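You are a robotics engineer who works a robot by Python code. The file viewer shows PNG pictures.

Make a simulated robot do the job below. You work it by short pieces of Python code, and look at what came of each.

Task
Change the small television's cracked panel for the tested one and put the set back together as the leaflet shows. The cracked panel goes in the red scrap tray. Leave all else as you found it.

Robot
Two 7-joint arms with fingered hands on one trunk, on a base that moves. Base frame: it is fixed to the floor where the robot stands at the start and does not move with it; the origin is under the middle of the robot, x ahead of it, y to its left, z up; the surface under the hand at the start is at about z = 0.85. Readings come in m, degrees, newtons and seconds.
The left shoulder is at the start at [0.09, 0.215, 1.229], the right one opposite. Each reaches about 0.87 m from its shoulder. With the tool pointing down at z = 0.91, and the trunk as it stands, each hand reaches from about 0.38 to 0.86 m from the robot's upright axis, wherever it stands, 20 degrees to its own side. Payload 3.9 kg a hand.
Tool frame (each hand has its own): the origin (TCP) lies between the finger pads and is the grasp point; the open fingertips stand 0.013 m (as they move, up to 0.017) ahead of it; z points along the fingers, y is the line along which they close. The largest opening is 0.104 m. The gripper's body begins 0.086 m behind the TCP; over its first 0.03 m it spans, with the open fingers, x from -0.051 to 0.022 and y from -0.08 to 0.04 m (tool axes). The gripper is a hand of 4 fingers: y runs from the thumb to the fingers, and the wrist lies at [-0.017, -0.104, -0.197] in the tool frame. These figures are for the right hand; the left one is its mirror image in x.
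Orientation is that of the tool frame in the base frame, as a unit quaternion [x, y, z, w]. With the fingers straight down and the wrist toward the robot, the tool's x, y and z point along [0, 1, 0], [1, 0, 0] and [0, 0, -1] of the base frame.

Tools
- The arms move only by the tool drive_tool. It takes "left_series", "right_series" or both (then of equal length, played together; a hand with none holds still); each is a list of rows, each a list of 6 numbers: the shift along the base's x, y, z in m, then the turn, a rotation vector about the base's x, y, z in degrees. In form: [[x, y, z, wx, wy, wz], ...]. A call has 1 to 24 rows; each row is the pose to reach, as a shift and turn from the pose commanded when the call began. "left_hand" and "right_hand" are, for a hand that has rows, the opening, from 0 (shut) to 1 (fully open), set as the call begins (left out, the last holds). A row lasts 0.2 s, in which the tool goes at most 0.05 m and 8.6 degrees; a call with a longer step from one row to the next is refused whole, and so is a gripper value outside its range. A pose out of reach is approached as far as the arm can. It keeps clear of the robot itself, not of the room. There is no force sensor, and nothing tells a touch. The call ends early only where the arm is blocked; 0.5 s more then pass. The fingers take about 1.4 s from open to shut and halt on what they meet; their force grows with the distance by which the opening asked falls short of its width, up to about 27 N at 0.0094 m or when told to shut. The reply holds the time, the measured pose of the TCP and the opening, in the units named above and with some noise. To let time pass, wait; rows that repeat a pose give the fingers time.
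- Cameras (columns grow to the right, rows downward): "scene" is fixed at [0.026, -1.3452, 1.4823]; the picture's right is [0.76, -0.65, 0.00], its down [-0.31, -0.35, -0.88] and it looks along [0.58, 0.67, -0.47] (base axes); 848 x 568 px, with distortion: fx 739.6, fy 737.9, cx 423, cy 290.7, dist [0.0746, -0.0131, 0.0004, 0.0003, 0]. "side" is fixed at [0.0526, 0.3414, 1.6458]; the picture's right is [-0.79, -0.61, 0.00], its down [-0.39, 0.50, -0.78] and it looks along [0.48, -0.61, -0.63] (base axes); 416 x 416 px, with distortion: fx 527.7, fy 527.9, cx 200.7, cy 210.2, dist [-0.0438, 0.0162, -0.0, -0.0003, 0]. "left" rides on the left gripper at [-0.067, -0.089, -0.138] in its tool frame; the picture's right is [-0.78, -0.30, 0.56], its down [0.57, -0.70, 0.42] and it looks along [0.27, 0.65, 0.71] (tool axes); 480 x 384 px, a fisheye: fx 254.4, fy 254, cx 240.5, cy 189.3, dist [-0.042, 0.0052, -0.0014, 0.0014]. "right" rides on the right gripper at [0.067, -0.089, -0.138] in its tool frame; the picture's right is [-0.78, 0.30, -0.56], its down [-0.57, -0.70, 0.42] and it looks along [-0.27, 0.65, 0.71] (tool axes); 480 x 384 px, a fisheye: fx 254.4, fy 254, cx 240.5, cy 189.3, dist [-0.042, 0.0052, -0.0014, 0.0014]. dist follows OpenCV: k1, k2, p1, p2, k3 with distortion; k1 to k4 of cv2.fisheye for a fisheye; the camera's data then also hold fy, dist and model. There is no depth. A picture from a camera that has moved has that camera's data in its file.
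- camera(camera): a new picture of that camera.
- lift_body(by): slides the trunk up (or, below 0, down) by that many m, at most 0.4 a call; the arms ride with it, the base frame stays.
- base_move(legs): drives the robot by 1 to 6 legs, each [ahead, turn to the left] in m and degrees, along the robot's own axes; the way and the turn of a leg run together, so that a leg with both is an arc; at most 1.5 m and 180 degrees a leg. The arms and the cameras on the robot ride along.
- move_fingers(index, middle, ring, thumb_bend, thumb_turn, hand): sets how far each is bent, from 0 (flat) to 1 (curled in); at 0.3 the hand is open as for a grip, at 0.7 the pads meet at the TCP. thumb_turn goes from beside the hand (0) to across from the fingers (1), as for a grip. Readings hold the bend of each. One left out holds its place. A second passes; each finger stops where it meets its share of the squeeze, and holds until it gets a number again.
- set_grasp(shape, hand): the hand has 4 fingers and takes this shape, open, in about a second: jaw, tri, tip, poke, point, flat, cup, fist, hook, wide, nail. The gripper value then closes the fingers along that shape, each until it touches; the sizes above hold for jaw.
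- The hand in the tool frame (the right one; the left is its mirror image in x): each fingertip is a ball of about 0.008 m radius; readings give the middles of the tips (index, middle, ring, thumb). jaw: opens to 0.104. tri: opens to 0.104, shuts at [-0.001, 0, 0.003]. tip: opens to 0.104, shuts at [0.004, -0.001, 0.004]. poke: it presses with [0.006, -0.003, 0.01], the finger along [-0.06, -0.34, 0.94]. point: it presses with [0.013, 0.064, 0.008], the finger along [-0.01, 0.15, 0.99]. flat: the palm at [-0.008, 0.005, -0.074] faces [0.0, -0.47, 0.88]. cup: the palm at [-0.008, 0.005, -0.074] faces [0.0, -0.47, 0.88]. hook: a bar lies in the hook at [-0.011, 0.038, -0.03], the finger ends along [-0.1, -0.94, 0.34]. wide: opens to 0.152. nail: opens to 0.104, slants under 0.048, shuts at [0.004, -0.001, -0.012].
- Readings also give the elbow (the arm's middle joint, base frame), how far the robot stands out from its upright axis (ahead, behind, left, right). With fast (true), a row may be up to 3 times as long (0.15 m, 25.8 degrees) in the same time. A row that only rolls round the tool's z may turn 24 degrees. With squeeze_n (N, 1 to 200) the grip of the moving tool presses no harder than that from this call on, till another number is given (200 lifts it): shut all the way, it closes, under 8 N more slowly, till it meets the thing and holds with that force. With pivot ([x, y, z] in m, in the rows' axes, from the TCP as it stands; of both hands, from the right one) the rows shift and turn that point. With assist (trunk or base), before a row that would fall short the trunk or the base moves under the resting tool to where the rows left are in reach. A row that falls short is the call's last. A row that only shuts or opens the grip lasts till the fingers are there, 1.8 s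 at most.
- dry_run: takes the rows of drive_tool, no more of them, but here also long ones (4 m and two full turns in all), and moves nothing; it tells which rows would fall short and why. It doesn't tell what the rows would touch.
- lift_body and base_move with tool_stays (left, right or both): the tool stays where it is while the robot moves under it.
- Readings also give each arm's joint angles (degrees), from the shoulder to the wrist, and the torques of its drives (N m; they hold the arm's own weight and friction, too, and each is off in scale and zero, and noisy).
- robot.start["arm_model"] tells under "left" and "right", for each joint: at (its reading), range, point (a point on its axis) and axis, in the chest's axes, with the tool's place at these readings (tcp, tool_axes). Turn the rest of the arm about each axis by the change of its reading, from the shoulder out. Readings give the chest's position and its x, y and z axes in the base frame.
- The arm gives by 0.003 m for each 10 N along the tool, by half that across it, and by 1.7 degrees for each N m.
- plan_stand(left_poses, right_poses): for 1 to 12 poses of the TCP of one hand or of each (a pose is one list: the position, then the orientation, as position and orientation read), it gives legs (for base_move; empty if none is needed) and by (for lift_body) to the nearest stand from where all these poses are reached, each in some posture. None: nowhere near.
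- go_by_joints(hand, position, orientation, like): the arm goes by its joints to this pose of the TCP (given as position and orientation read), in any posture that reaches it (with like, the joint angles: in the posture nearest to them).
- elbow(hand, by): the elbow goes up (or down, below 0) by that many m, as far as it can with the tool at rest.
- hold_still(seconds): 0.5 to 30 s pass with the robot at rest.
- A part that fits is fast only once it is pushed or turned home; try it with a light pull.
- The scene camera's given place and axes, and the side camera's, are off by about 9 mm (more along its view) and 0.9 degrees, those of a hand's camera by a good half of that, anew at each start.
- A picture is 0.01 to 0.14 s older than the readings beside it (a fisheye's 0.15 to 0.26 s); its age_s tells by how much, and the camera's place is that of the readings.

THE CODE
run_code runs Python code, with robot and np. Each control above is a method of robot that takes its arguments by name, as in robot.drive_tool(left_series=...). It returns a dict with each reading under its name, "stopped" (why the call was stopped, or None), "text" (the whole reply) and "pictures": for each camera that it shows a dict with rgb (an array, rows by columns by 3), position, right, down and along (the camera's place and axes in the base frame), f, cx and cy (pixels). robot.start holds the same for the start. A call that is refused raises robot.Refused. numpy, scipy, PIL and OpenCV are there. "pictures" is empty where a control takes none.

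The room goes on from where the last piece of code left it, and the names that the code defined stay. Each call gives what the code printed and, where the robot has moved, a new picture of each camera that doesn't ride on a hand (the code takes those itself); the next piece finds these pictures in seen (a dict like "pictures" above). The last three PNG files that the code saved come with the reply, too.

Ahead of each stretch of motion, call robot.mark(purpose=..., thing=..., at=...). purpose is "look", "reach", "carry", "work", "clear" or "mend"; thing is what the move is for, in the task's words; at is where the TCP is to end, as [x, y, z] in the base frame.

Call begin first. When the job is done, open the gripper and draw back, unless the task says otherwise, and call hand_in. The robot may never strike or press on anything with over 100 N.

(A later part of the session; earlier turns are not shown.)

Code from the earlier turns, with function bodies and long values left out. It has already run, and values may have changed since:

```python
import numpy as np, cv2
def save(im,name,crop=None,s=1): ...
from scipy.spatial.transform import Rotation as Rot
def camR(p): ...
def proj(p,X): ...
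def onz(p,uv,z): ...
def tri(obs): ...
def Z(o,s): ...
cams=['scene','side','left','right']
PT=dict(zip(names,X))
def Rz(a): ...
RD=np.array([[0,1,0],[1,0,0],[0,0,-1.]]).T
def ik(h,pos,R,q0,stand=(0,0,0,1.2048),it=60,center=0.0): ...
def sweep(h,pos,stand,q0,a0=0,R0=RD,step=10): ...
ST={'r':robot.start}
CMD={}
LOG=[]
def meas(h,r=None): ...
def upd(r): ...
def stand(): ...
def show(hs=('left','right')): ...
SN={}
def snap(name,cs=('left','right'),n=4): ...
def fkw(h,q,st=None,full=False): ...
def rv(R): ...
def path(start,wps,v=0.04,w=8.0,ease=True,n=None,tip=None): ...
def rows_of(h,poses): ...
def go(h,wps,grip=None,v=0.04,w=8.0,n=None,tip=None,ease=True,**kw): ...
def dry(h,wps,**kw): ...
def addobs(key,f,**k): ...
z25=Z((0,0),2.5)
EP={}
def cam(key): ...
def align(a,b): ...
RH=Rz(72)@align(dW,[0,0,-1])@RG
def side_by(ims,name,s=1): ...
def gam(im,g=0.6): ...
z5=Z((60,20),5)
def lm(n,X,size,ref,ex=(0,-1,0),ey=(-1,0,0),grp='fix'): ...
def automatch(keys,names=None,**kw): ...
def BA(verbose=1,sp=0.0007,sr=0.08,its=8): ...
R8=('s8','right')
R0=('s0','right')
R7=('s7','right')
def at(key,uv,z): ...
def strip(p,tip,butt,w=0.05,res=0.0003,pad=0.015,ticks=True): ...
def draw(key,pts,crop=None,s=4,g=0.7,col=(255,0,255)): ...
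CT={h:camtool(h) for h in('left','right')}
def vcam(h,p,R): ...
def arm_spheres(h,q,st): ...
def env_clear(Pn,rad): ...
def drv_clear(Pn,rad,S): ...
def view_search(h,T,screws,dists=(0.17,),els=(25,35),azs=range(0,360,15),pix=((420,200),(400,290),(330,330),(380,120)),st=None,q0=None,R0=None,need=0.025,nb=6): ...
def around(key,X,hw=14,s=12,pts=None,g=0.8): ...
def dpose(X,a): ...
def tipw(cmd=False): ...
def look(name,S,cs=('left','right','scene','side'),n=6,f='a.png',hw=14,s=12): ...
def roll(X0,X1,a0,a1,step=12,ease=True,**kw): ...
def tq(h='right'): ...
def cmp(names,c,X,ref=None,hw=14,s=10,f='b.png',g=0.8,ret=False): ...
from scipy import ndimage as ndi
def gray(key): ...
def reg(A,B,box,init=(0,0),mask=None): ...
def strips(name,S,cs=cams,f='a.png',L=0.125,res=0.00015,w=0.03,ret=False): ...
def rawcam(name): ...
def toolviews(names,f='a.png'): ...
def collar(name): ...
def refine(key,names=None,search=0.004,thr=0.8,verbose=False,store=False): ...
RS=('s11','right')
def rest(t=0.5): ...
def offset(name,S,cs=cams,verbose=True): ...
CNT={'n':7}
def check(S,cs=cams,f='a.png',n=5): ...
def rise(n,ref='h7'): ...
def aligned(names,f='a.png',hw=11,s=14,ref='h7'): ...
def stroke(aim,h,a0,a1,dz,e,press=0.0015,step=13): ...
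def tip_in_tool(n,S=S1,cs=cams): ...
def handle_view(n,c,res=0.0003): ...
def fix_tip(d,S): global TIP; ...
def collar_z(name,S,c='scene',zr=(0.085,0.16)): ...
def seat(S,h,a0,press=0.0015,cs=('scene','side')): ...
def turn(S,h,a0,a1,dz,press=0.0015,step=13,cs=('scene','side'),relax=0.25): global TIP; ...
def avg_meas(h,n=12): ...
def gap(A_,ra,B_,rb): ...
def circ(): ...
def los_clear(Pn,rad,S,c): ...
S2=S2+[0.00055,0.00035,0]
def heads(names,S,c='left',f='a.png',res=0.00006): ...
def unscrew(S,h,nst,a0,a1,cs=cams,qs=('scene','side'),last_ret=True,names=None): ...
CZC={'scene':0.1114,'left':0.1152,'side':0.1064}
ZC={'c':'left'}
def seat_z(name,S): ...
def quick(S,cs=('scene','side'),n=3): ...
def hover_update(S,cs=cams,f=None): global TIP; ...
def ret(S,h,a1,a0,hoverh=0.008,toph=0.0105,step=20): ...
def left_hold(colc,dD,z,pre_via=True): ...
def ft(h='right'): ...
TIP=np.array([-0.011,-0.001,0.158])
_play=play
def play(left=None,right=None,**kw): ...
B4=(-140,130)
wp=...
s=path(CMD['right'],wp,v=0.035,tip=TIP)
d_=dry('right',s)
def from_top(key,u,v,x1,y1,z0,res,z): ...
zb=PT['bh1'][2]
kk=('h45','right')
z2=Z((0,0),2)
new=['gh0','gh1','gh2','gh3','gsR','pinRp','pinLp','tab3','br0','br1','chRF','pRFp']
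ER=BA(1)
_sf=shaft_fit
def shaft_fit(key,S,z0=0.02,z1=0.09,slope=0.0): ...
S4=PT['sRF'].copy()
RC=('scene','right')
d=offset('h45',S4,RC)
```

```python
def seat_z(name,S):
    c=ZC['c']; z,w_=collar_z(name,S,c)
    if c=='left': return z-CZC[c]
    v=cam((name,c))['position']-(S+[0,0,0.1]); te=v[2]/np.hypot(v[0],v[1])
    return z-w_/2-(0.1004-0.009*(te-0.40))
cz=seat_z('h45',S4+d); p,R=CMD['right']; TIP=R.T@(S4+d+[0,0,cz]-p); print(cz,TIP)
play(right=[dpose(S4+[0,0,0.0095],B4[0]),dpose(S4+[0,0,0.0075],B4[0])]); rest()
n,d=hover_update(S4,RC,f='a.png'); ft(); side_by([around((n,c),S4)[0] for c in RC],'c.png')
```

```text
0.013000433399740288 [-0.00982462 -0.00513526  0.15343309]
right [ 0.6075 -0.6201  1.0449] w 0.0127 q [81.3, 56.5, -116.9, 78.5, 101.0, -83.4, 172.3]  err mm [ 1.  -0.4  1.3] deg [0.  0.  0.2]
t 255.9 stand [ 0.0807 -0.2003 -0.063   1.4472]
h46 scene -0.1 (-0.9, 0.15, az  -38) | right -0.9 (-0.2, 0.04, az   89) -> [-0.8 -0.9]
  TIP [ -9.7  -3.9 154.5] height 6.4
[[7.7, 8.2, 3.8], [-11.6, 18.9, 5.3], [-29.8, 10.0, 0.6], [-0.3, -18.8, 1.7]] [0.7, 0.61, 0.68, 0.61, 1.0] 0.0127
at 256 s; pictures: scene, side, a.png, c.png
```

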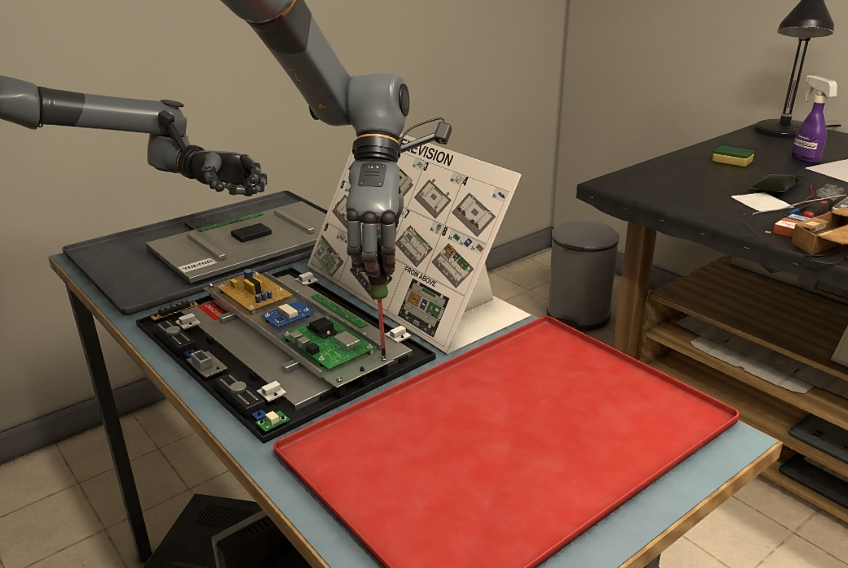

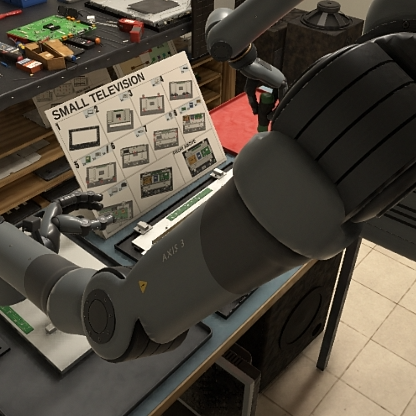

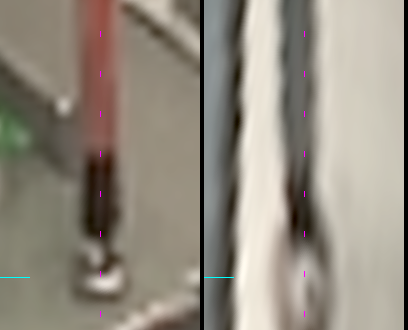

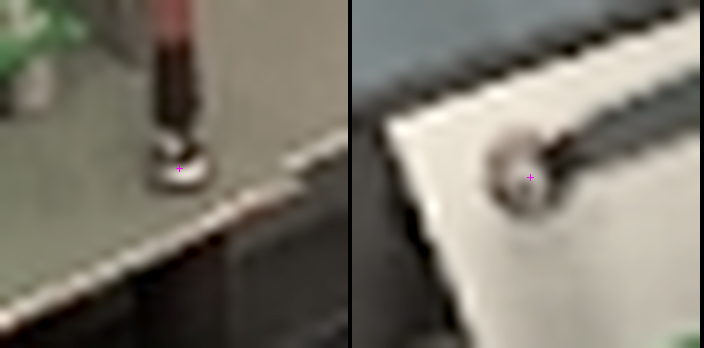

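```python
NOM=np.array([-0.011,-0.002])
def turn(S,h,a0,a1,dz,press=0.0015,step=13,cs=('scene',),relax=0.2):
    global TIP
    T0=TIP.copy(); T1=T0.copy(); T1[:2]+=relax*(NOM-T0[:2])
    n=int(np.ceil(abs(a1-a0)/step))+1; sp=np.ones(n); sp[0]=sp[-1]=0.5; s=[]
    for f in np.cumsum(sp)/sp.sum():
        TIP=T0+(T1-T0)*f; s.append(dpose(S+[0,0,h-press+dz*f],a0+(a1-a0)*f))
    r=play(right=s,quiet=True); name,d,cz=quick(S,cs); t=tipw()-tipw(True)
    print('  end: off',np.round(d[:2]*1e3,1),'rise',round(cz*1e3,2),'err',np.round(t*1e3,1),'rot',np.round(rv(meas('right')[1]@CMD['right'][1].T),1),'t7',tq()[6],'q',np.round(r['right_joint angles']))
    return r,cz,name
def ret(S,h,a1,a0,hoverh=0.008,toph=0.0105,step=20):
    n=int(np.ceil(abs(a1-a0)/step))+3; sp=np.ones(n); sp[[0,-2]]=0.42; sp[-1]=0.2; sp[1]=sp[-3]=0.85; u=np.cumsum(sp)/sp.sum()
    hs=np.full(n,toph); hs[-2]=(toph+hoverh)/2; hs[-1]=hoverh
    s=[dpose(S+[0,0,h+0.004],a1),dpose(S+[0,0,h+toph-0.001],a1)]+[dpose(S+[0,0,h+z],a1+(a0-a1)*f) for f,z in zip(u,hs)]
    r=play(right=s,quiet=True); rest(); return r
def unscrew(S,h,nst,a0,a1,cs=cams,qs=('scene','side'),es=('scene',),last_ret=True,names=None):
    for k in range(nst):
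        if not seat(S,h,a0,cs=qs): return h,False
        r,cz,n_=turn(S,h,a0,a1,0.0007*abs(a1-a0)/360,cs=es); h=min(h+0.0007*abs(a1-a0)/360,0.0028)
        if r.get('stopped'): return h,False
        if k==nst-1 and not last_ret: break
        ret(S,h,a1,a0); n_,d=hover_update(S,cs); ft()
        if names is not None: names.append(n_)
        if np.linalg.norm(d)>0.004: return h,False
    return h,True
robot.mark(purpose='work',thing='chassis screw, far right',at=dpose(S4,B4[0])[0].tolist())
NM=['h45']; h,ok=unscrew(S4,0.0,2,*B4,cs=RC,qs=RC,names=NM); heads(NM,S4,'scene'); side_by([around((NM[-1],c),S4)[0] for c in RC],'c.png')
```

```text
seat: off [-0.2 -0.3] height over head 1.8 OK
  end: off [ 0.2 -0.2] rise 3.62 err [0.9 0.  1.8] rot [-0.1 -0.  -0.1] t7 0.11 q [ 60.  58. -99.  36. -41.  91.  27.]
h49 scene -2.4 (-0.2, 0.14, az  -38) | right  0.4 (-0.6, 0.03, az   90) -> [-2.7  0.4]
  TIP [-12.   -1.7 154. ] height 9.0
[[7.5, 4.6, 2.7], [-11.3, 19.0, 5.0], [-29.8, 10.9, 1.2], [-1.2, -18.2, 1.9]] [0.71, 0.62, 0.68, 0.61, 1.0] 0.0121
  seat: off [-0.7 -0.5] height over head 1.3 OK
  end: off [ 0.1 -0. ] rise 3.02 err [-0.2  0.5  2.2] rot [ 0.1  0.1 -0. ] t7 0.11 q [ 59.  57. -99.  34. -40.  91.  26.]
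h52 scene -3.0 ( 0.6, 0.16, az  -38) | right  2.1 (-1.7, 0.05, az   89) -> [-2.   2.1]
  TIP [-14.8  -1.6 154. ] height 9.0
[[7.5, 3.7, 3.5], [-11.6, 17.2, 4.5], [-29.9, 9.9, 0.6], [0.6, -16.8, 2.2]] [0.71, 0.62, 0.68, 0.62, 1.0] 0.0126
at 278 s; pictures: scene, side, a.png, c.png
```

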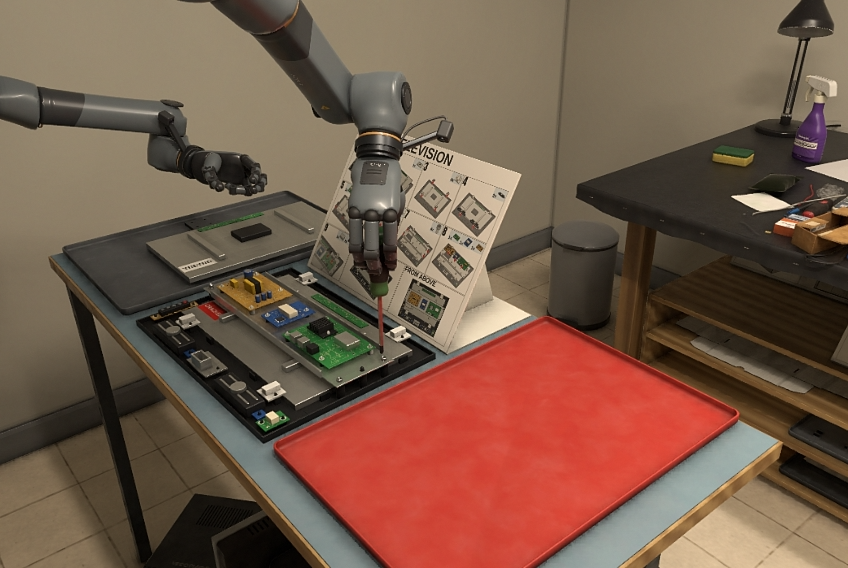

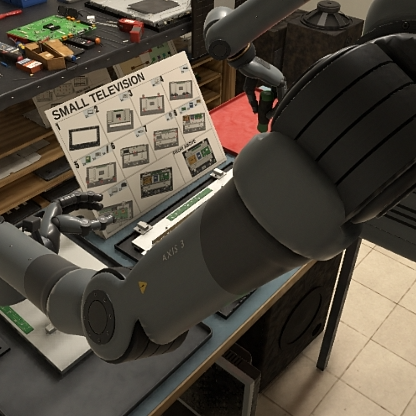

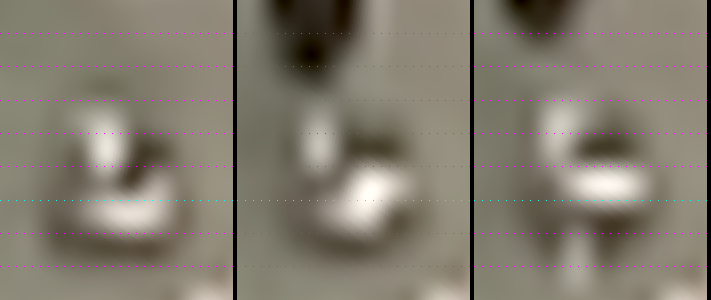

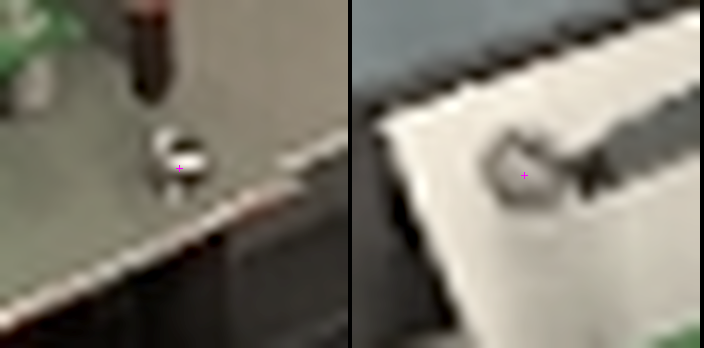

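```python
st=stand(); ql=ST['r']['left_joint angles']
RH0=Rz(-72)@RH  # z_left azimuth
print(np.degrees(np.arctan2(RH[1,2],RH[0,2])),np.degrees(np.arcsin(RH[2,2])))
def RLaz(az): return Rz(az-np.degrees(np.arctan2(RH[1,2],RH[0,2])))@RH
for M in([0.53,-0.42,1.05],[0.55,-0.36,1.05]):
    for az in(-110,-95,-80):
        q,e=ik('left',M,RLaz(az),ql,st,center=0.1,it=100); print(M,az,np.round(q),round(e,4),np.round(fkw('left',q,st,True)[2][3],2))
for st2 in((0.06,-0.38,0,1.43),(0.06,-0.38,-12,1.43),(0.06,-0.38,18,1.43)):
    for nm in(('sRF','sRN') if st2[2]<=0 else ('sLN','sLF')):
        S=PT[nm]
        for az in((-95,-80,-65) if st2[2]<=0 else (-75,-60,-45)):
            q,e=ik('left',S+[0,0,0.118],RLaz(az),[10,10,-20,80,100,-50,-10],st2,center=0.1,it=100); print(st2,nm,az,np.round(q),round(e,4),np.round(fkw('left',q,st2,True)[2][3],2))
        o=sweep('right',S+[0,0,0.16],st2,[20,40,-40,120,40,-70,0],a0=60); k=list(o); print('   right roll',k[0],k[-1],'min elbow',round(min(q[3] for q in o.values())))
# the monitor's corner under the table
X_,e=tri([(cam(('s1','right')),z25(90,593)),(cam(('s0','right')),(215/2,562/2))]); print(X_,e)
side_by([draw(('s1','right'),[],(0,150,110,260),5),draw(('s0','right'),[],(70,220,180,330),5)],'a.png')
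```

```text
-111.75609788287002 -10.27348339196718
[0.53, -0.42, 1.05] -110 [ 16.   7. -45.  82.  92. -26.   6.] 0.0 [0.25 0.03 1.17]
[0.53, -0.42, 1.05] -95 [  3.   1. -46.  88.  58. -13.  28.] 0.0 [0.18 0.01 1.16]
[0.53, -0.42, 1.05] -80 [-16. -16. -39.  89.  42. -10.  20.] 0.0001 [ 0.1  -0.08  1.17]
[0.55, -0.36, 1.05] -110 [ 14.  12. -39.  85.  97. -33.   3.] 0.0 [0.25 0.06 1.17]
[0.55, -0.36, 1.05] -95 [  7.  14. -46.  93.  71. -11.  26.] 0.0 [0.21 0.07 1.16]
[0.55, -0.36, 1.05] -80 [-13.  -8. -36.  95.  48. -14.  22.] 0.0 [ 0.11 -0.03  1.16]
(0.06, -0.38, 0, 1.43) sRF -95 [ 21. -10. -26.  57.  96. -24. -14.] 0.0 [ 0.25 -0.23  1.17]
(0.06, -0.38, 0, 1.43) sRF -80 [ 15.  -9. -35.  65.  98.  -3. -13.] 0.0001 [ 0.22 -0.22  1.16]
(0.06, -0.38, 0, 1.43) sRF -65 [  9. -15. -38.  65.  83.  16.  -3.] 0.0 [ 0.19 -0.25  1.16]
   right roll -130 220 min elbow 59
(0.06, -0.38, 0, 1.43) sRN -95 [  5.  -4. -38.  78.  81. -17.   0.] 0.0 [ 0.18 -0.2   1.15]
(0.06, -0.38, 0, 1.43) sRN -80 [ -7. -13. -38.  80.  63.  -5.   6.] 0.0001 [ 0.12 -0.24  1.15]
(0.06, -0.38, 0, 1.43) sRN -65 [-13. -19. -40.  78.  64.  11.   0.] 0.0001 [ 0.1  -0.27  1.16]
   right roll -110 240 min elbow 89
(0.06, -0.38, -12, 1.43) sRF -95 [ 11.  -0. -23.  73.  89. -20.  -3.] 0.0 [ 0.25 -0.21  1.15]
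(0.06, -0.38, -12, 1.43) sRF -80 [  2. -11. -22.  77.  66.  -6.   8.] 0.0001 [ 0.2  -0.25  1.15]
(0.06, -0.38, -12, 1.43) sRF -65 [ -4. -21. -20.  76.  63.   7.   1.] 0.0001 [ 0.16 -0.29  1.16]
   right roll -160 200 min elbow 13
(0.06, -0.38, -12, 1.43) sRN -95 [ -3.   2. -32.  88.  77. -15.   6.] 0.0 [ 0.18 -0.19  1.14]
(0.06, -0.38, -12, 1.43) sRN -80 [-14. -11. -29.  89.  61.  -5.   6.] 0.0001 [ 0.12 -0.24  1.15]
(0.06, -0.38, -12, 1.43) sRN -65 [-18. -17. -33.  87.  64.  12.  -1.] 0.0001 [ 0.1  -0.26  1.16]
   right roll -110 230 min elbow 77
(0.06, -0.38, 18, 1.43) sLN -75 [ -2.  14. -16.  89.  98. -40.  -6.] 0.0 [ 0.06 -0.08  1.15]
(0.06, -0.38, 18, 1.43) sLN -60 [-11.  11. -19.  97.  89. -23.  -1.] 0.0 [ 0.02 -0.11  1.14]
(0.06, -0.38, 18, 1.43) sLN -45 [-18.   3. -22. 101.  73.  -9.   7.] 0.0 [-0.01 -0.17  1.15]
   right roll -60 260 min elbow 55
(0.06, -0.38, 18, 1.43) sLF -75 [ 13.   9. -14.  72.  98. -41.  -8.] 0.0 [ 0.14 -0.08  1.16]
(0.06, -0.38, 18, 1.43) sLF -60 [  4.   7. -18.  83.  89. -22.  -0.] 0.0 [ 0.1  -0.11  1.14]
(0.06, -0.38, 18, 1.43) sLF -45 [ -5.  -4. -18.  87.  66.  -9.  11.] 0.0 [ 0.07 -0.17  1.14]
   right roll -100 160 min elbow 14
[ 0.40141388 -0.36581796  0.1031319 ] [array([-0.1,  0.2]), array([ 0.2, -0.1])]
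at 278 s; pictures: a.png
```

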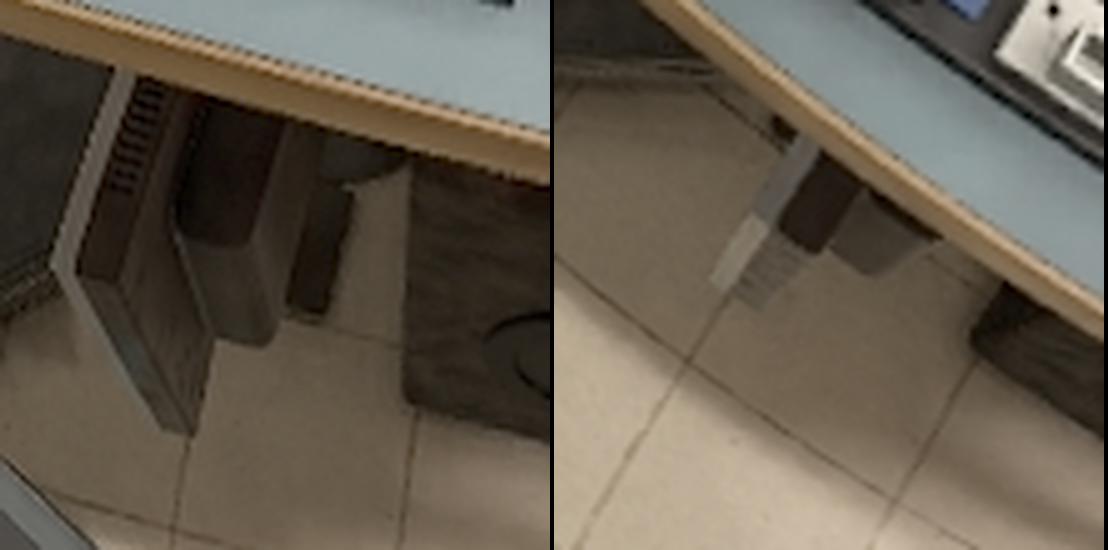

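```python
M=np.array([0.55,-0.40,0.93]); RLm=RLaz(-110)
preL=M+[0,0,0.119]-RLm[:,2]*0.075
sr=path(CMD['right'],[dpose(S4+[0,0,0.04],-138),dpose(S4+[-0.015,0.06,0.052],-120),dpose(M,-80)],v=0.025,w=6,tip=TIP)
sl=path(CMD['left'],[(preL,RLm)],n=len(sr))
r=robot.dry_run(left_series=rows_of('left',sl),right_series=rows_of('right',sr)); print(r['text'])
if 'every row' in r['text']:
    robot.mark(purpose='mend',thing='screwdriver',at=dpose(M,-80)[0].tolist())
    play(left=sl,right=sr); rest(); ft()
    snap('g7',cams,5); refine(('g7','right'),search=0.008,verbose=True); refine(('g7','left'),search=0.008,verbose=True)
    side_by([strip(cam(('g7',c)),M,M+[0,0,0.205],res=0.00025,w=0.06)[0] for c in cams],'a.png')
    print([np.round(strip(cam(('g7',c)),M,M+[0,0,0.205])[1],2) for c in cams]); offset('g7',M,['scene','left','right'])
```

```text
every row is in reach
left fingertips at the last pose, as now bent (base frame): [[0.601, -0.345, 1.07], [0.602, -0.342, 1.051], [0.588, -0.273, 1.043], [0.545, -0.321, 1.062]]
right fingertips at the last pose, as now bent (base frame): [[0.572, -0.401, 1.081], [0.557, -0.418, 1.08], [0.537, -0.414, 1.083], [0.562, -0.382, 1.082]]
left [ 0.575  -0.3302  1.0628] w 0.044 q [15.8, 14.4, -34.8, 84.4, 97.9, -37.0, 3.8]  err mm [-0.2  0.5  0.4] deg [ 0.14  0.25 -0.3 ]
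right [ 0.5644 -0.3983  1.0846] w 0.0128 q [88.9, 52.3, -114.3, 119.2, 69.4, -88.0, 169.2]  err mm [-0.4  0.7  0.6] deg [ 0.01 -0.11 -0.13]
t 280.9 stand [ 0.0799 -0.2013 -0.063   1.4441]
[[7.5, 3.7, 3.5], [-11.6, 17.2, 4.5], [-29.9, 9.9, 0.6], [0.6, -16.8, 2.2]] [0.71, 0.62, 0.68, 0.62, 1.0] 0.0128
('g7', 'right') 17 [-0.   1.3  0.1] [ 0.07 -0.06  0.02] med 0.16
('g7', 'left') 11 [-0.2 -1.2 -0.4] [ 0.02  0.02 -0.23] med 0.09
[array([ 0.87, -0.49,  0.  ]), array([-0.83, -0.56, -0.  ]), array([-1.  , -0.08, -0.  ]), array([-0.85,  0.52,  0.  ])]
g7 scene -1.6 ( 1.2, 0.24, az  -29) | left  1.1 (-0.7, 0.26, az -176) | right  2.2 (-1.5, 0.09, az  149) -> [-1.2  1.7]
at 281 s; pictures: scene, side, a.png
```

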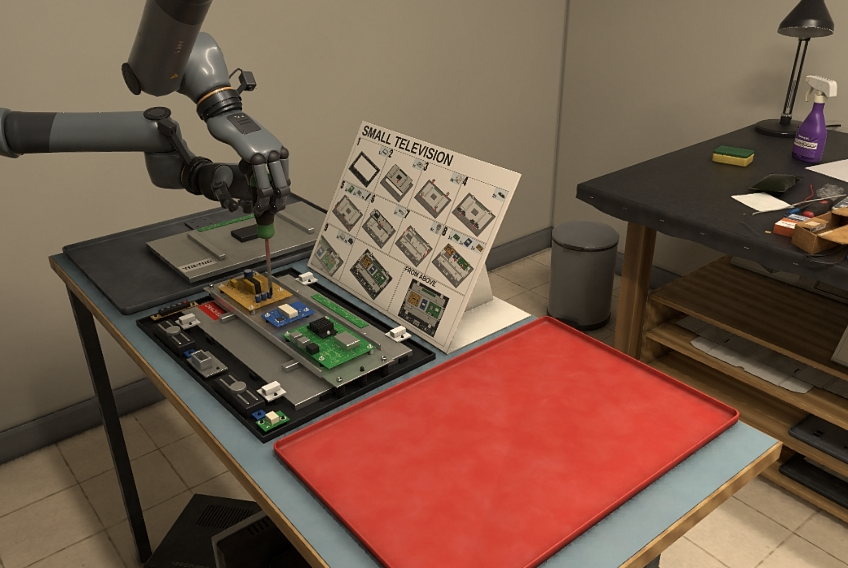

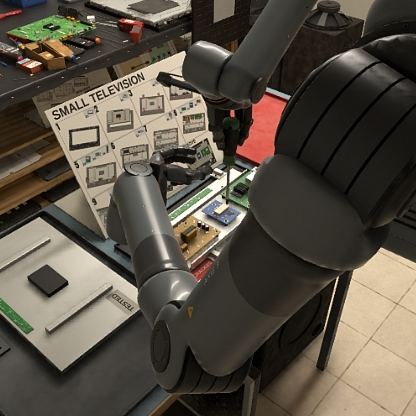

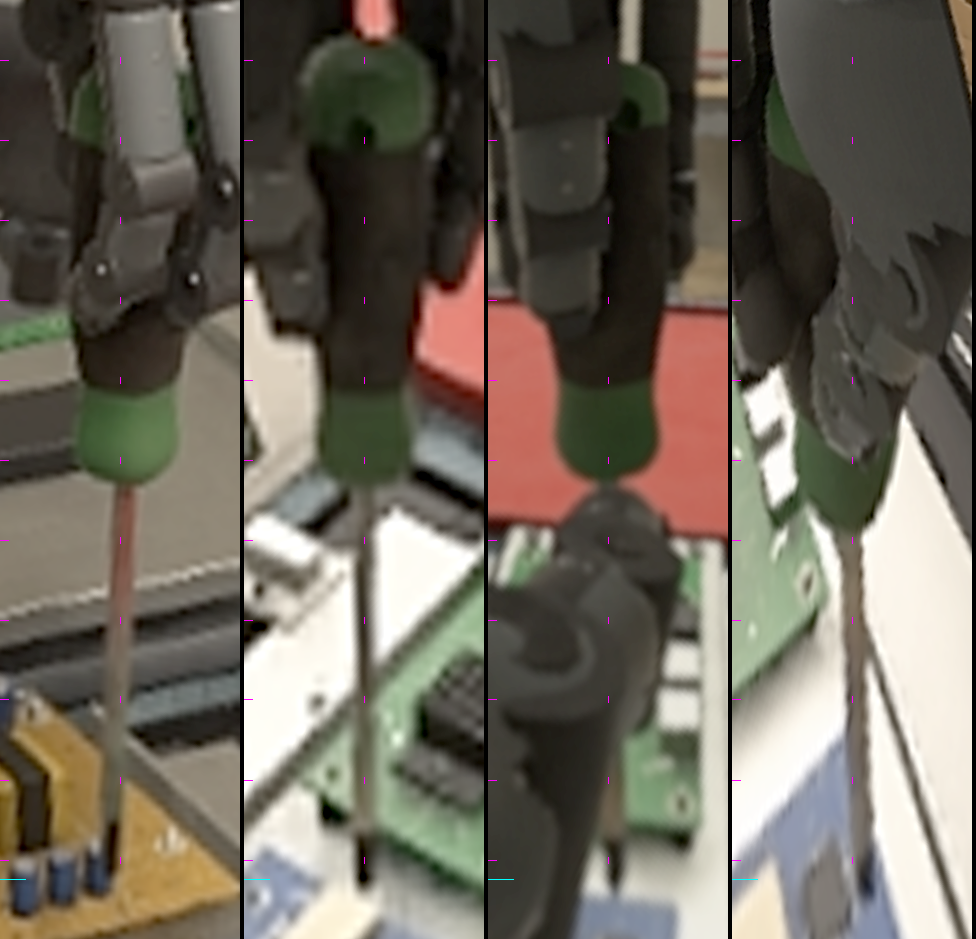

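```python
colc=M+[0.0007,-0.0018,0.111]; tipp=M+[-0.0013,0.0018,-0.002]; dD=(tipp-colc)/np.linalg.norm(tipp-colc)
RL=align([0,0,-1],dD)@RLm; PLg=colc-dD*0.009-RL[:,2]*0.003
go('left',[(PLg-RL[:,2]*0.04,RL),(PLg,RL)],v=0.02)
r=go('left',[CMD['left']],grip=0.11); ft('left')
if 0.014<r['left_width']<0.028:
    pc,Rc=CMD['right']; butt=colc-dD*0.093
    RR=align([0,0,-1],dD)@Rz(-80)@RD; up=butt+dD*0.02-RR@np.array([-0.0015,0.001,0])
    play(right=[(pc,Rc)]*2+path((pc,Rc),[(up,RR)],n=3),rh=0.5)
    upd(robot.set_grasp(shape='tri',hand='right')); ft()
    snap('g8',cams,5); refine(('g8','right'),search=0.008,verbose=True); refine(('g8','left'),search=0.008,verbose=True)
    side_by([strip(cam(('g8',c)),M,M+[0,0,0.205],res=0.00025,w=0.06)[0] for c in cams],'a.png')
    print([np.round(strip(cam(('g8',c)),M,M+[0,0,0.205])[1],2) for c in cams])
```

```text
left [ 0.5511 -0.3987  1.0505] w 0.044 q [19.7, 11.6, -46.2, 82.2, 93.8, -25.5, 9.7]  err mm [-0.8  0.6 -0.1] deg [-0.08  0.04 -0.05]
t 282.9 stand [ 0.0803 -0.2011 -0.063   1.4442]
left [ 0.5513 -0.3983  1.0498] w 0.0217 q [19.8, 11.4, -46.2, 82.0, 93.8, -25.4, 9.7]  err mm [-0.6  1.  -0.8] deg [ 0.04  0.03 -0.16]
t 284.2 stand [ 0.0801 -0.2011 -0.063   1.4442]
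[[-8.1, 18.4, 4.2], [11.2, 19.5, 4.3], [30.1, -6.7, -59.6], [0.4, -17.3, 1.4]] [0.62, 0.61, 0.98, 0.61, 1.0] 0.0217
right [ 0.5545 -0.4023  1.1127] w 0.0523 q [91.2, 57.8, -112.4, 124.7, 71.7, -89.0, 167.6]  err mm [ 1.2  0.6 -1.3] deg [-0.18 -0.06 -0.13]
t 286.7 stand [ 0.0803 -0.201  -0.063   1.4442]
[[11.5, 58.2, 3.0], [-11.3, 58.5, 3.9], [-30.3, -7.1, -50.6], [0.0, -60.6, 1.1]] [0.31, 0.31, 0.93, 0.3, 0.98] 0.1012
('g8', 'right') 18 [0.1 1.3 0.2] [ 0.01 -0.09 -0.06] med 0.14
('g8', 'left') 14 [-0.3 -0.3 -0.6] [ 0.04  0.01 -0.2 ] med 0.05
[array([ 0.87, -0.49,  0.  ]), array([-0.83, -0.56, -0.  ]), array([-0.96, -0.27, -0.  ]), array([-0.87,  0.49,  0.  ])]
at 288 s; pictures: scene, side, a.png
```

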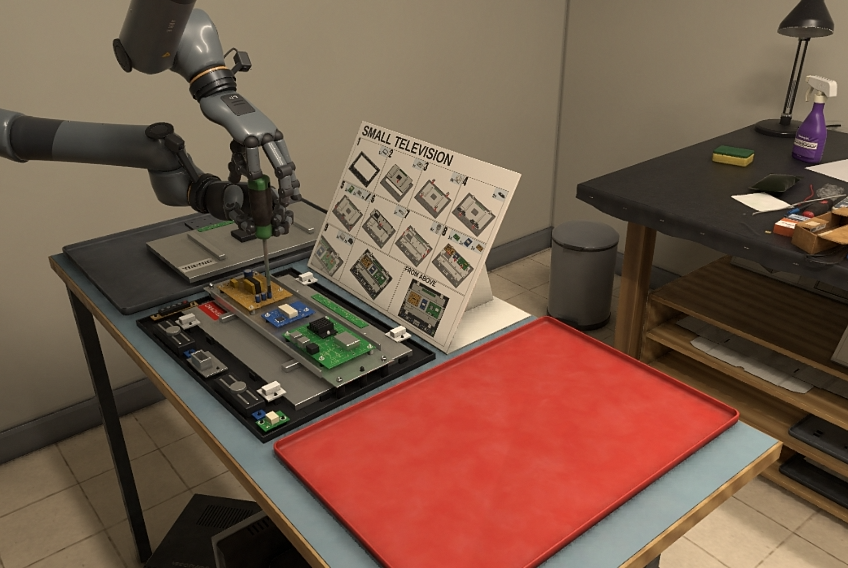

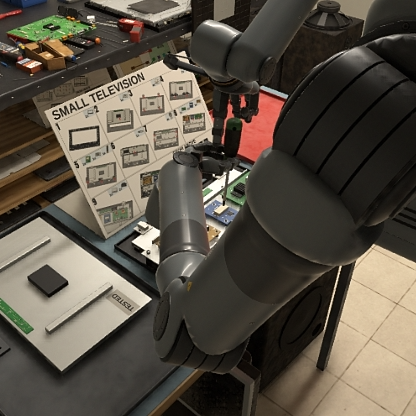

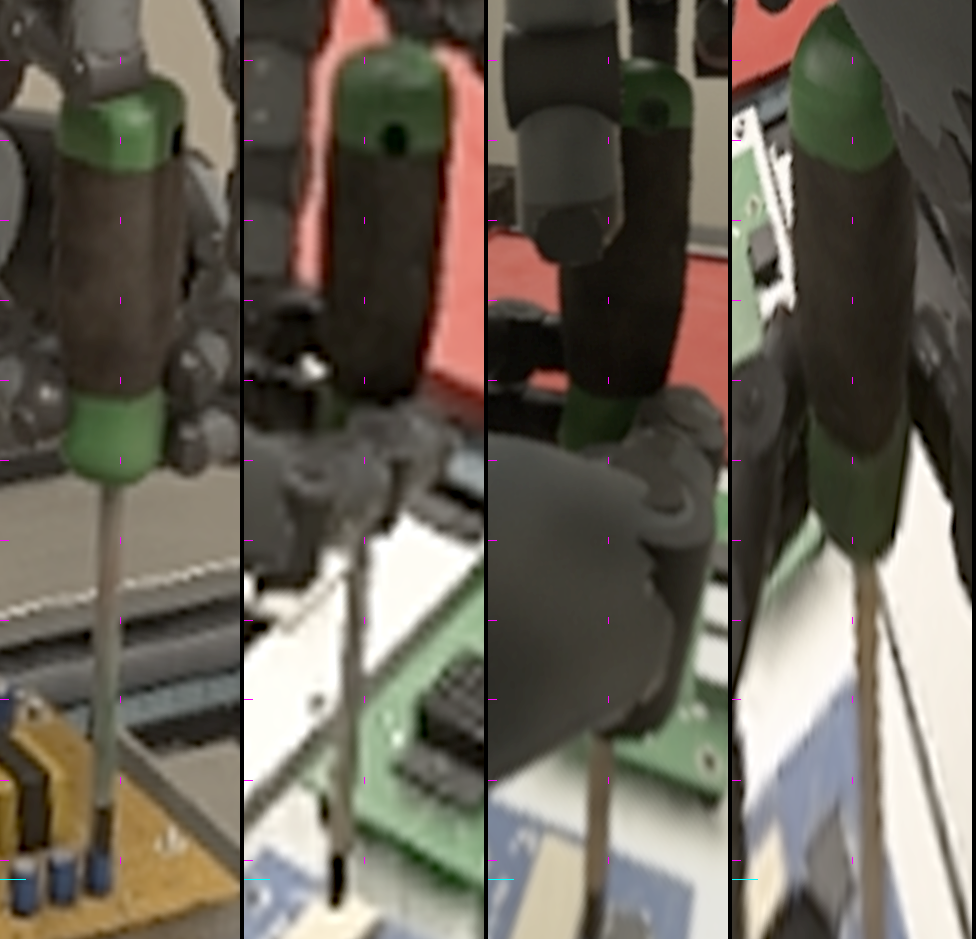

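```python
butt=M+[-0.0039,-0.007,0.193]; tipp=M+[0.0007,0.0118,0.0]; dD=(tipp-butt)/np.linalg.norm(tipp-butt)
pl,Rl=CMD['left']; dL2=Rl.T@dD; seatL=Rl.T@(M+[0.0007,0.0118,-0.0005]-pl); print(dL2,seatL)
def ride(legs,**kw):
    s0=stand(); r=upd(robot.base_move(legs=legs,**kw)); s1=stand()
    for h in CMD:
        if kw.get('tool_stays') in(h,'both'): continue
        Rr=Rz(s1[2]-s0[2]); p=Rr@(CMD[h][0]-[s0[0],s0[1],0])+[s1[0],s1[1],0]; pm,Rm=meas(h)
        CMD[h]=((p+pm)/2,Rot.from_matrix([Rr@CMD[h][1],Rm]).mean().as_matrix())
    show(); return r
robot.mark(purpose='carry',thing='screwdriver',at=(S4+[0,0,0.12]).tolist())
r=ride([[0,-91.5],[0.179,0],[0,91.5]]); ft('left'); print(r['robot x, y, heading'])
```

```text
[0.99436344 0.02247841 0.10361497] [ 0.12073232 -0.00085777  0.01460358]
left [ 0.5454 -0.585   1.0507] w 0.0195 q [20.0, 12.0, -47.0, 82.9, 92.3, -24.8, 11.8]  err mm [-0.9  0.2  0.1] deg [0.2  0.04 0.01]
right [ 0.5473 -0.589   1.1144] w 0.1007 q [92.1, 57.6, -113.1, 124.7, 72.4, -88.7, 167.5]  err mm [-0.6 -0.   0.2] deg [-0.05  0.1  -0.03]
t 296.8 stand [ 0.0798 -0.3772 -1.2836  1.4437]
[[-7.4, 16.2, 3.3], [10.5, 18.3, 4.7], [30.8, -3.9, -64.3], [-0.2, -17.5, 1.6]] [0.64, 0.62, 1.0, 0.61, 1.0] 0.0195
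[0.0796, -0.3781, -1.3]
at 297 s; pictures: scene, side
```

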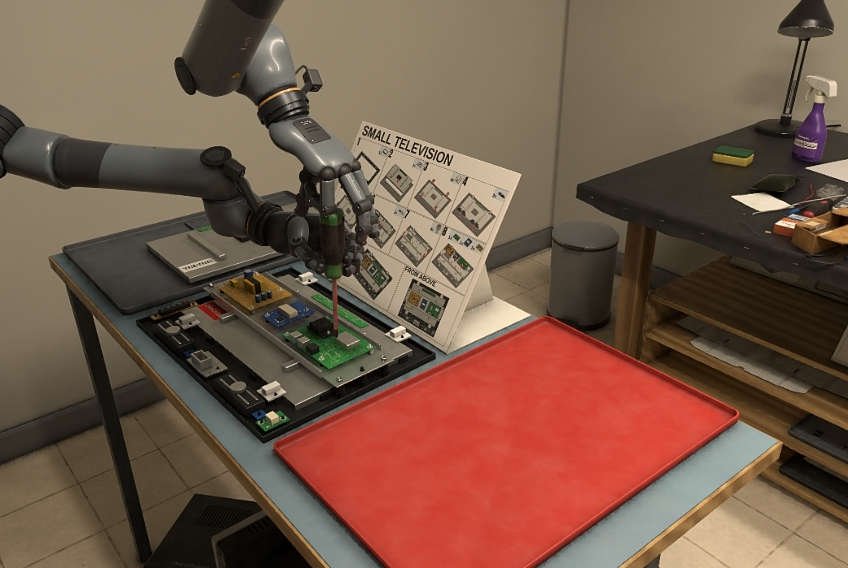

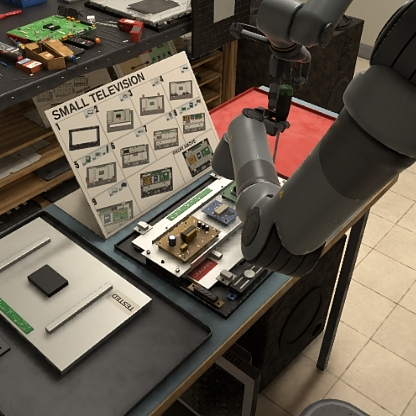

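```python
def drvL():
    pl,Rl=CMD['left']; t=pl+Rl@seatL; return t,t-0.205*(Rl@dL2)
def axis_pics(name,t,b,cs=('scene','left','right'),f='a.png',new=True):
    if new:
        snap(name,cs,5)
        for c in cs:
            if c in('left','right'): refine((name,c),search=0.008,verbose=True)
    S_=[strip(cam((name,c)),t,b,res=0.00025,w=0.06) for c in cs]; side_by([s[0] for s in S_],f); EX[:]=[s[1] for s in S_]; print([np.round(s[1],2) for s in S_])
EX=[]
def solve_off(px):
    """px: strip columns read in the picture (None to skip), one for each camera"""
    A=[];b=[]
    for i,(e,u) in enumerate(zip(EX,px)):
        if u is not None: A.append(e[:2]); b.append((u-(244*i+120))*0.00025)
    d,*_=np.linalg.lstsq(np.array(A),np.array(b),rcond=None); print('off',np.round(d*1e3,1),'res',np.round((np.array(A)@d-b)*1e3,1)); return np.r_[d,0]
rest(); t,b=drvL(); axis_pics('g9',t,b,cams)
```

```text
('g9', 'left') 9 [-0.7 -0.5  0.8] [ 0.01  0.03 -0.05] med 0.08
('g9', 'right') 6 [ 0.1 -0.7 -0.2] [-0.11 -0.01  0.08] med 0.19
[array([ 0.81, -0.58, -0.04]), array([-0.9 , -0.44, -0.07]), array([-0.98, -0.22, -0.05]), array([-0.87,  0.48,  0.03])]
at 297 s; pictures: scene, side, a.png
```

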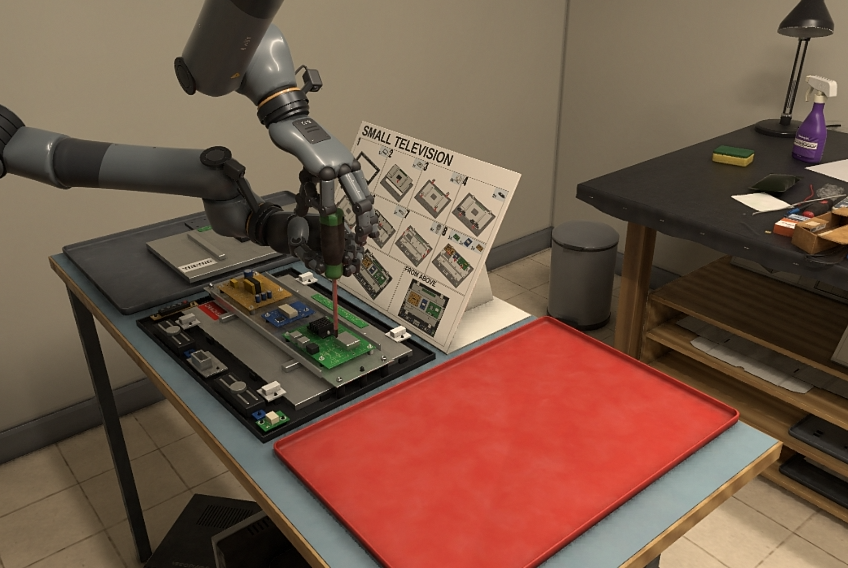

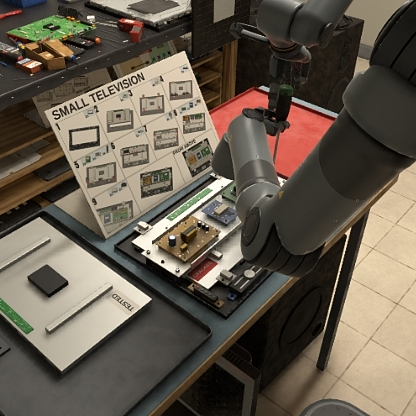

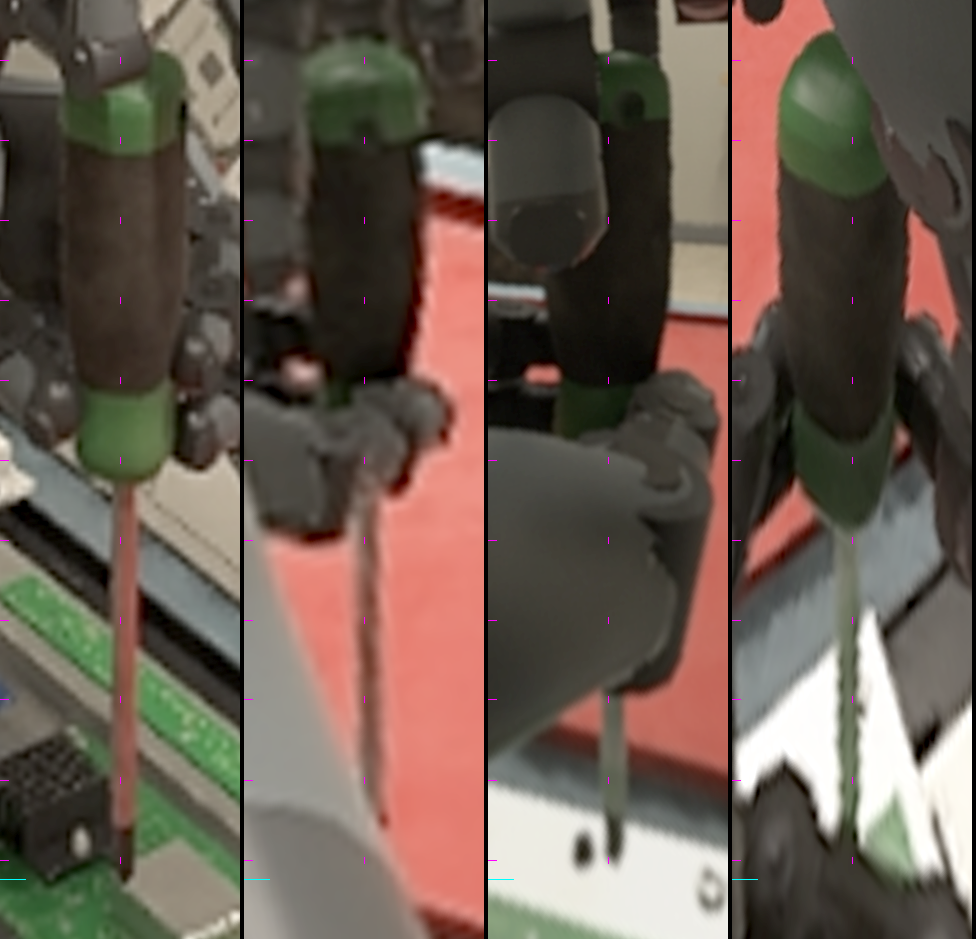

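```python
dt=solve_off([126,377,615,850]); db=solve_off([125,365,605,842])
def set_drvL(t,b):
    global seatL,dL2
    pl,Rl=CMD['left']; seatL=Rl.T@(t-pl); dL2=Rl.T@((t-b)/np.linalg.norm(t-b)); print('seatL',np.round(seatL*1e3,1),'dir',np.round(dL2,3))
set_drvL(t+dt+[0,0,0.001],b+db+[0,0,0.001])
def lpose(X,az):
    R=RLaz(az); R=align(R@dL2,[0,0,-1])@R; return (np.array(X,float)-R@seatL,R)
TIP=np.array([-0.0015,0.001,0.160]); AZ=-97; h=0.0011; a0,a1=-90,190
wl=[lpose(S4+[-0.012,0.006,0.03],AZ),lpose(S4+[0,0,h+0.009],AZ)]
sl=path(CMD['left'],wl,v=0.015,w=3,tip=seatL); N=len(sl)
def follow(sl,ra,rb,dz0,dz1):
    out=[]; N=len(sl)
    for i,(pl,Rl) in enumerate(sl):
        f=(i+1)/N; t=pl+Rl@seatL; dd=Rl@dL2; R=align([0,0,-1],dd)@Rz(ra+(rb-ra)*f)@RD; g=max(0,2*f-1)
        out.append((t-dd*(dz0+(dz1-dz0)*g)-R@TIP,R))
    return out
sr=follow(sl,-81,a0,0.024,0.0)
r=robot.dry_run(left_series=rows_of('left',sl),right_series=rows_of('right',sr)); print(N,r['text'].split('\n')[0])
r2=robot.dry_run(right_series=rows_of('right',[sr[-1]]+[dpose(S4,a) for a in np.linspace(a0,a1,11)]+[dpose(S4,a) for a in np.linspace(a1,a0,11)[1:]])); print(r2['text'].split('\n')[0])
if 'every row' in r['text'] and 'every row' in r2['text']:
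    play(left=sl,right=sr,rh=0.44); rest()
    t,b=drvL(); axis_pics('g10',S4+[0,0,h+0.009],S4+[0,0,h+0.214],cams)
    side_by([around(('g10',c),S4)[0] for c in('scene','left','right')],'b.png')
```

```text
off [-1.3 -4.1] res [-0.2 -0.3  0.4 -0.3]
off [ 1. -2.] res [ 0.7 -0.3  0.2  0.7]
seatL [118.9  -0.6  18.6] dir [0.993 0.016 0.117]
8 every row is in reach
every row is in reach
left [ 0.6017 -0.6044  1.0137] w 0.0195 q [20.9, -3.8, -31.4, 59.1, 110.4, -24.0, -19.3]  err mm [-5.5  0.3  0.7] deg [ 0.47  0.18 -0.2 ]
right [ 0.605  -0.6102  1.0529] w 0.0457 q [84.4, 47.5, -112.7, 103.3, 73.5, -85.8, 166.6]  err mm [-0.6 -2.3  0.1] deg [-0.    0.23 -0.34]
t 299.5 stand [ 0.0782 -0.3767 -1.3409  1.444 ]
('g10', 'left') 8 [ 0.7 -1.1  0.4] [ 0.03 -0.14 -0.23] med 0.15
('g10', 'right') 5 [ 0.1 -0.1 -0.1] [-0.03 -0.08  0.03] med 0.15
[array([ 0.78, -0.62,  0.  ]), array([-0.86, -0.5 , -0.  ]), array([-0.89, -0.45, -0.  ]), array([-0.81,  0.59,  0.  ])]
at 300 s; pictures: scene, side, a.png, b.png
```

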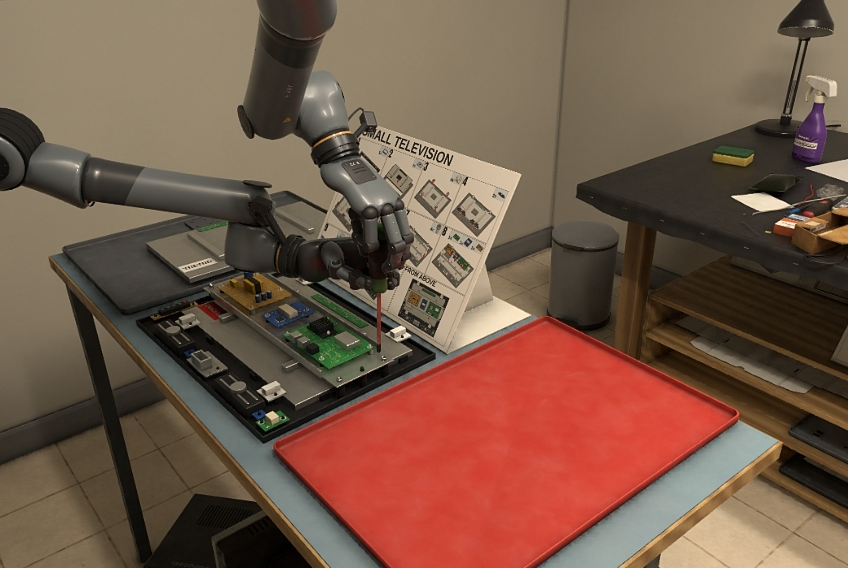

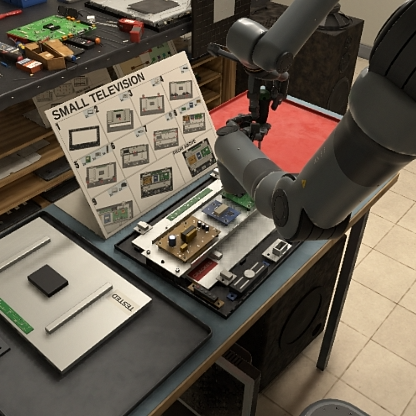

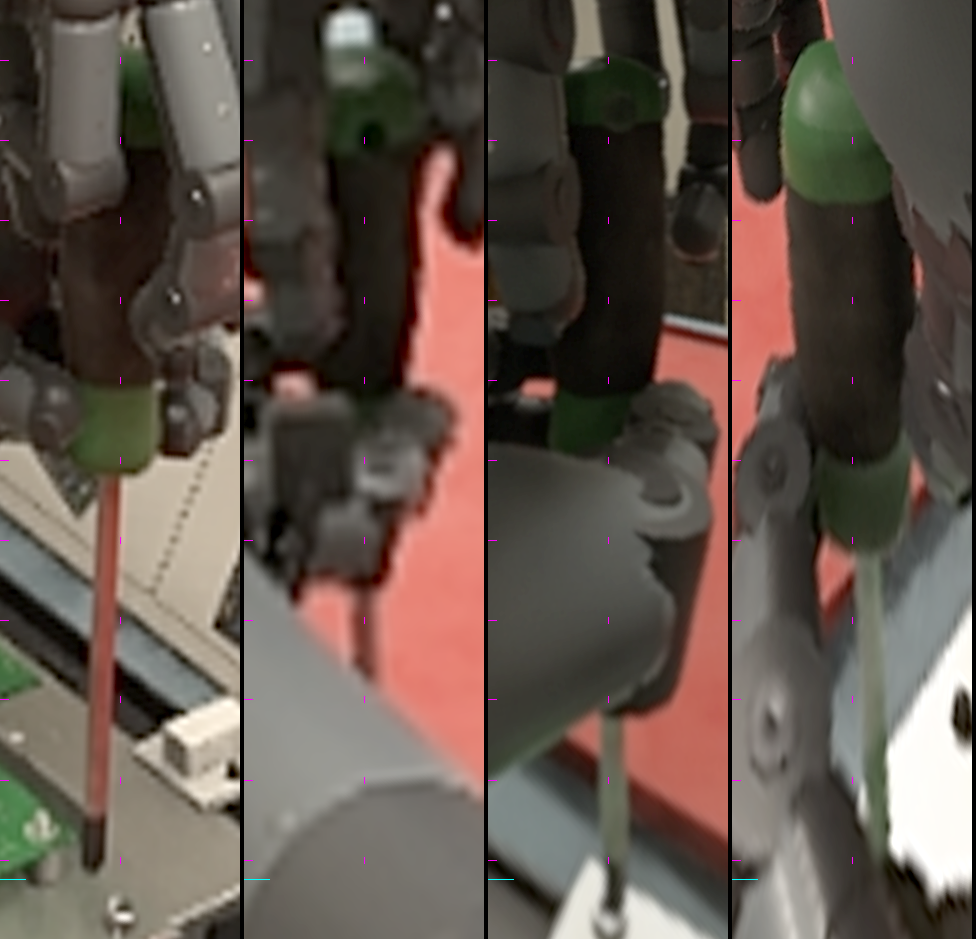

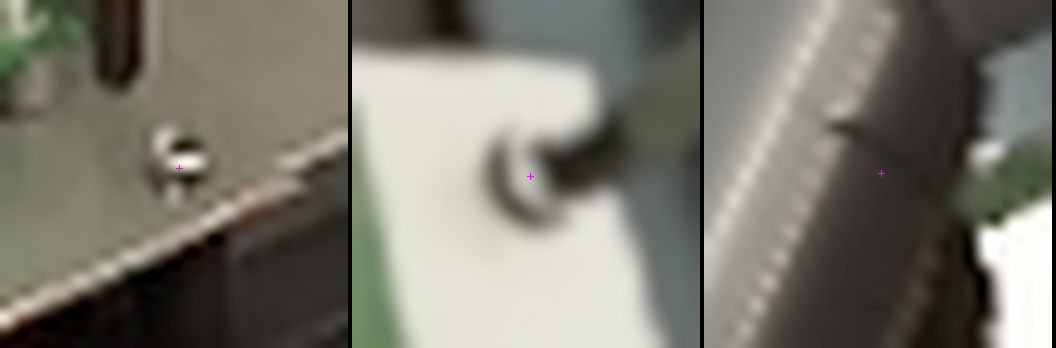

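```python
show()
for L_ in LOG[-4:]: print(L_['time_s'],L_['left_position'],L_['left_joint torques'],L_['right_position'],L_['right_joint torques'],L_['chest position'],L_['chest axes'][2])
print(fkw('left',ST['r']['left_joint angles'])[0],fkw('right',ST['r']['right_joint angles'])[0],CMD['left'][0],CMD['right'][0])
for h_ in('left','right'):
    q=cam(('g10',h_)); Rv_=camR(q)@CT[h_][1].T; print(h_,q['position']-Rv_@CT[h_][0])
save(gam(SN['g10','scene']['rgb'],0.7),'a.png',(200,130,450,380),4); save(gam(SN['g10','left']['rgb'],0.7),'b.png',None,2)
```

```text
left [ 0.6022 -0.6045  1.0134] w 0.0195 q [20.9, -3.8, -31.4, 59.2, 110.3, -23.9, -19.2]  err mm [-5.   0.2  0.4] deg [ 0.47  0.18 -0.2 ]
right [ 0.6053 -0.6103  1.0525] w 0.0457 q [84.4, 47.5, -112.7, 103.4, 73.4, -85.8, 166.7]  err mm [-0.3 -2.4 -0.3] deg [-0.    0.23 -0.34]
t 300.0 stand [ 0.0802 -0.3781 -1.3409  1.4441]
296.8 [0.5454, -0.585, 1.0507] [11.42, -4.58, 3.53, 9.09, 0.28, 0.46, 0.02] [0.5473, -0.589, 1.1144] [14.55, 3.86, 6.41, -0.82, -0.86, -0.62, 0.12] [0.0798, -0.3772, 1.4437] [0.0002, -0.0005, 1.0]
297.3 [0.5453, -0.585, 1.0507] [11.48, -4.14, 3.93, 9.44, 0.3, 0.5, -0.03] [0.5471, -0.589, 1.1145] [15.15, 3.35, 6.66, -1.2, -0.81, -0.56, 0.08] [0.0798, -0.3768, 1.4437] [0.0002, -0.0002, 1.0]
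299.5 [0.6017, -0.6044, 1.0137] [12.26, -6.09, 0.74, 9.67, 0.68, -0.22, 0.09] [0.605, -0.6102, 1.0529] [16.58, 4.59, 6.47, -1.54, -0.82, -0.65, 0.13] [0.0782, -0.3767, 1.444] [-0.0002, 0.0, 1.0]
300.0 [0.6022, -0.6045, 1.0134] [12.21, -5.57, 0.75, 9.22, 0.78, -0.23, 0.02] [0.6053, -0.6103, 1.0525] [16.79, 5.17, 6.65, -1.48, -0.79, -0.64, 0.1] [0.0802, -0.3781, 1.4441] [0.0003, -0.0001, 1.0]
[ 0.60557207 -0.60519335  1.01411852] [ 0.60627905 -0.6102354   1.05286255] [ 0.60716869 -0.60470346  1.01298364] [ 0.60559753 -0.6078959   1.05278076]
left [ 0.60395314 -0.60496001  1.01365899]
right [ 0.60410813 -0.61158703  1.05112654]
at 300 s; pictures: a.png, b.png
```

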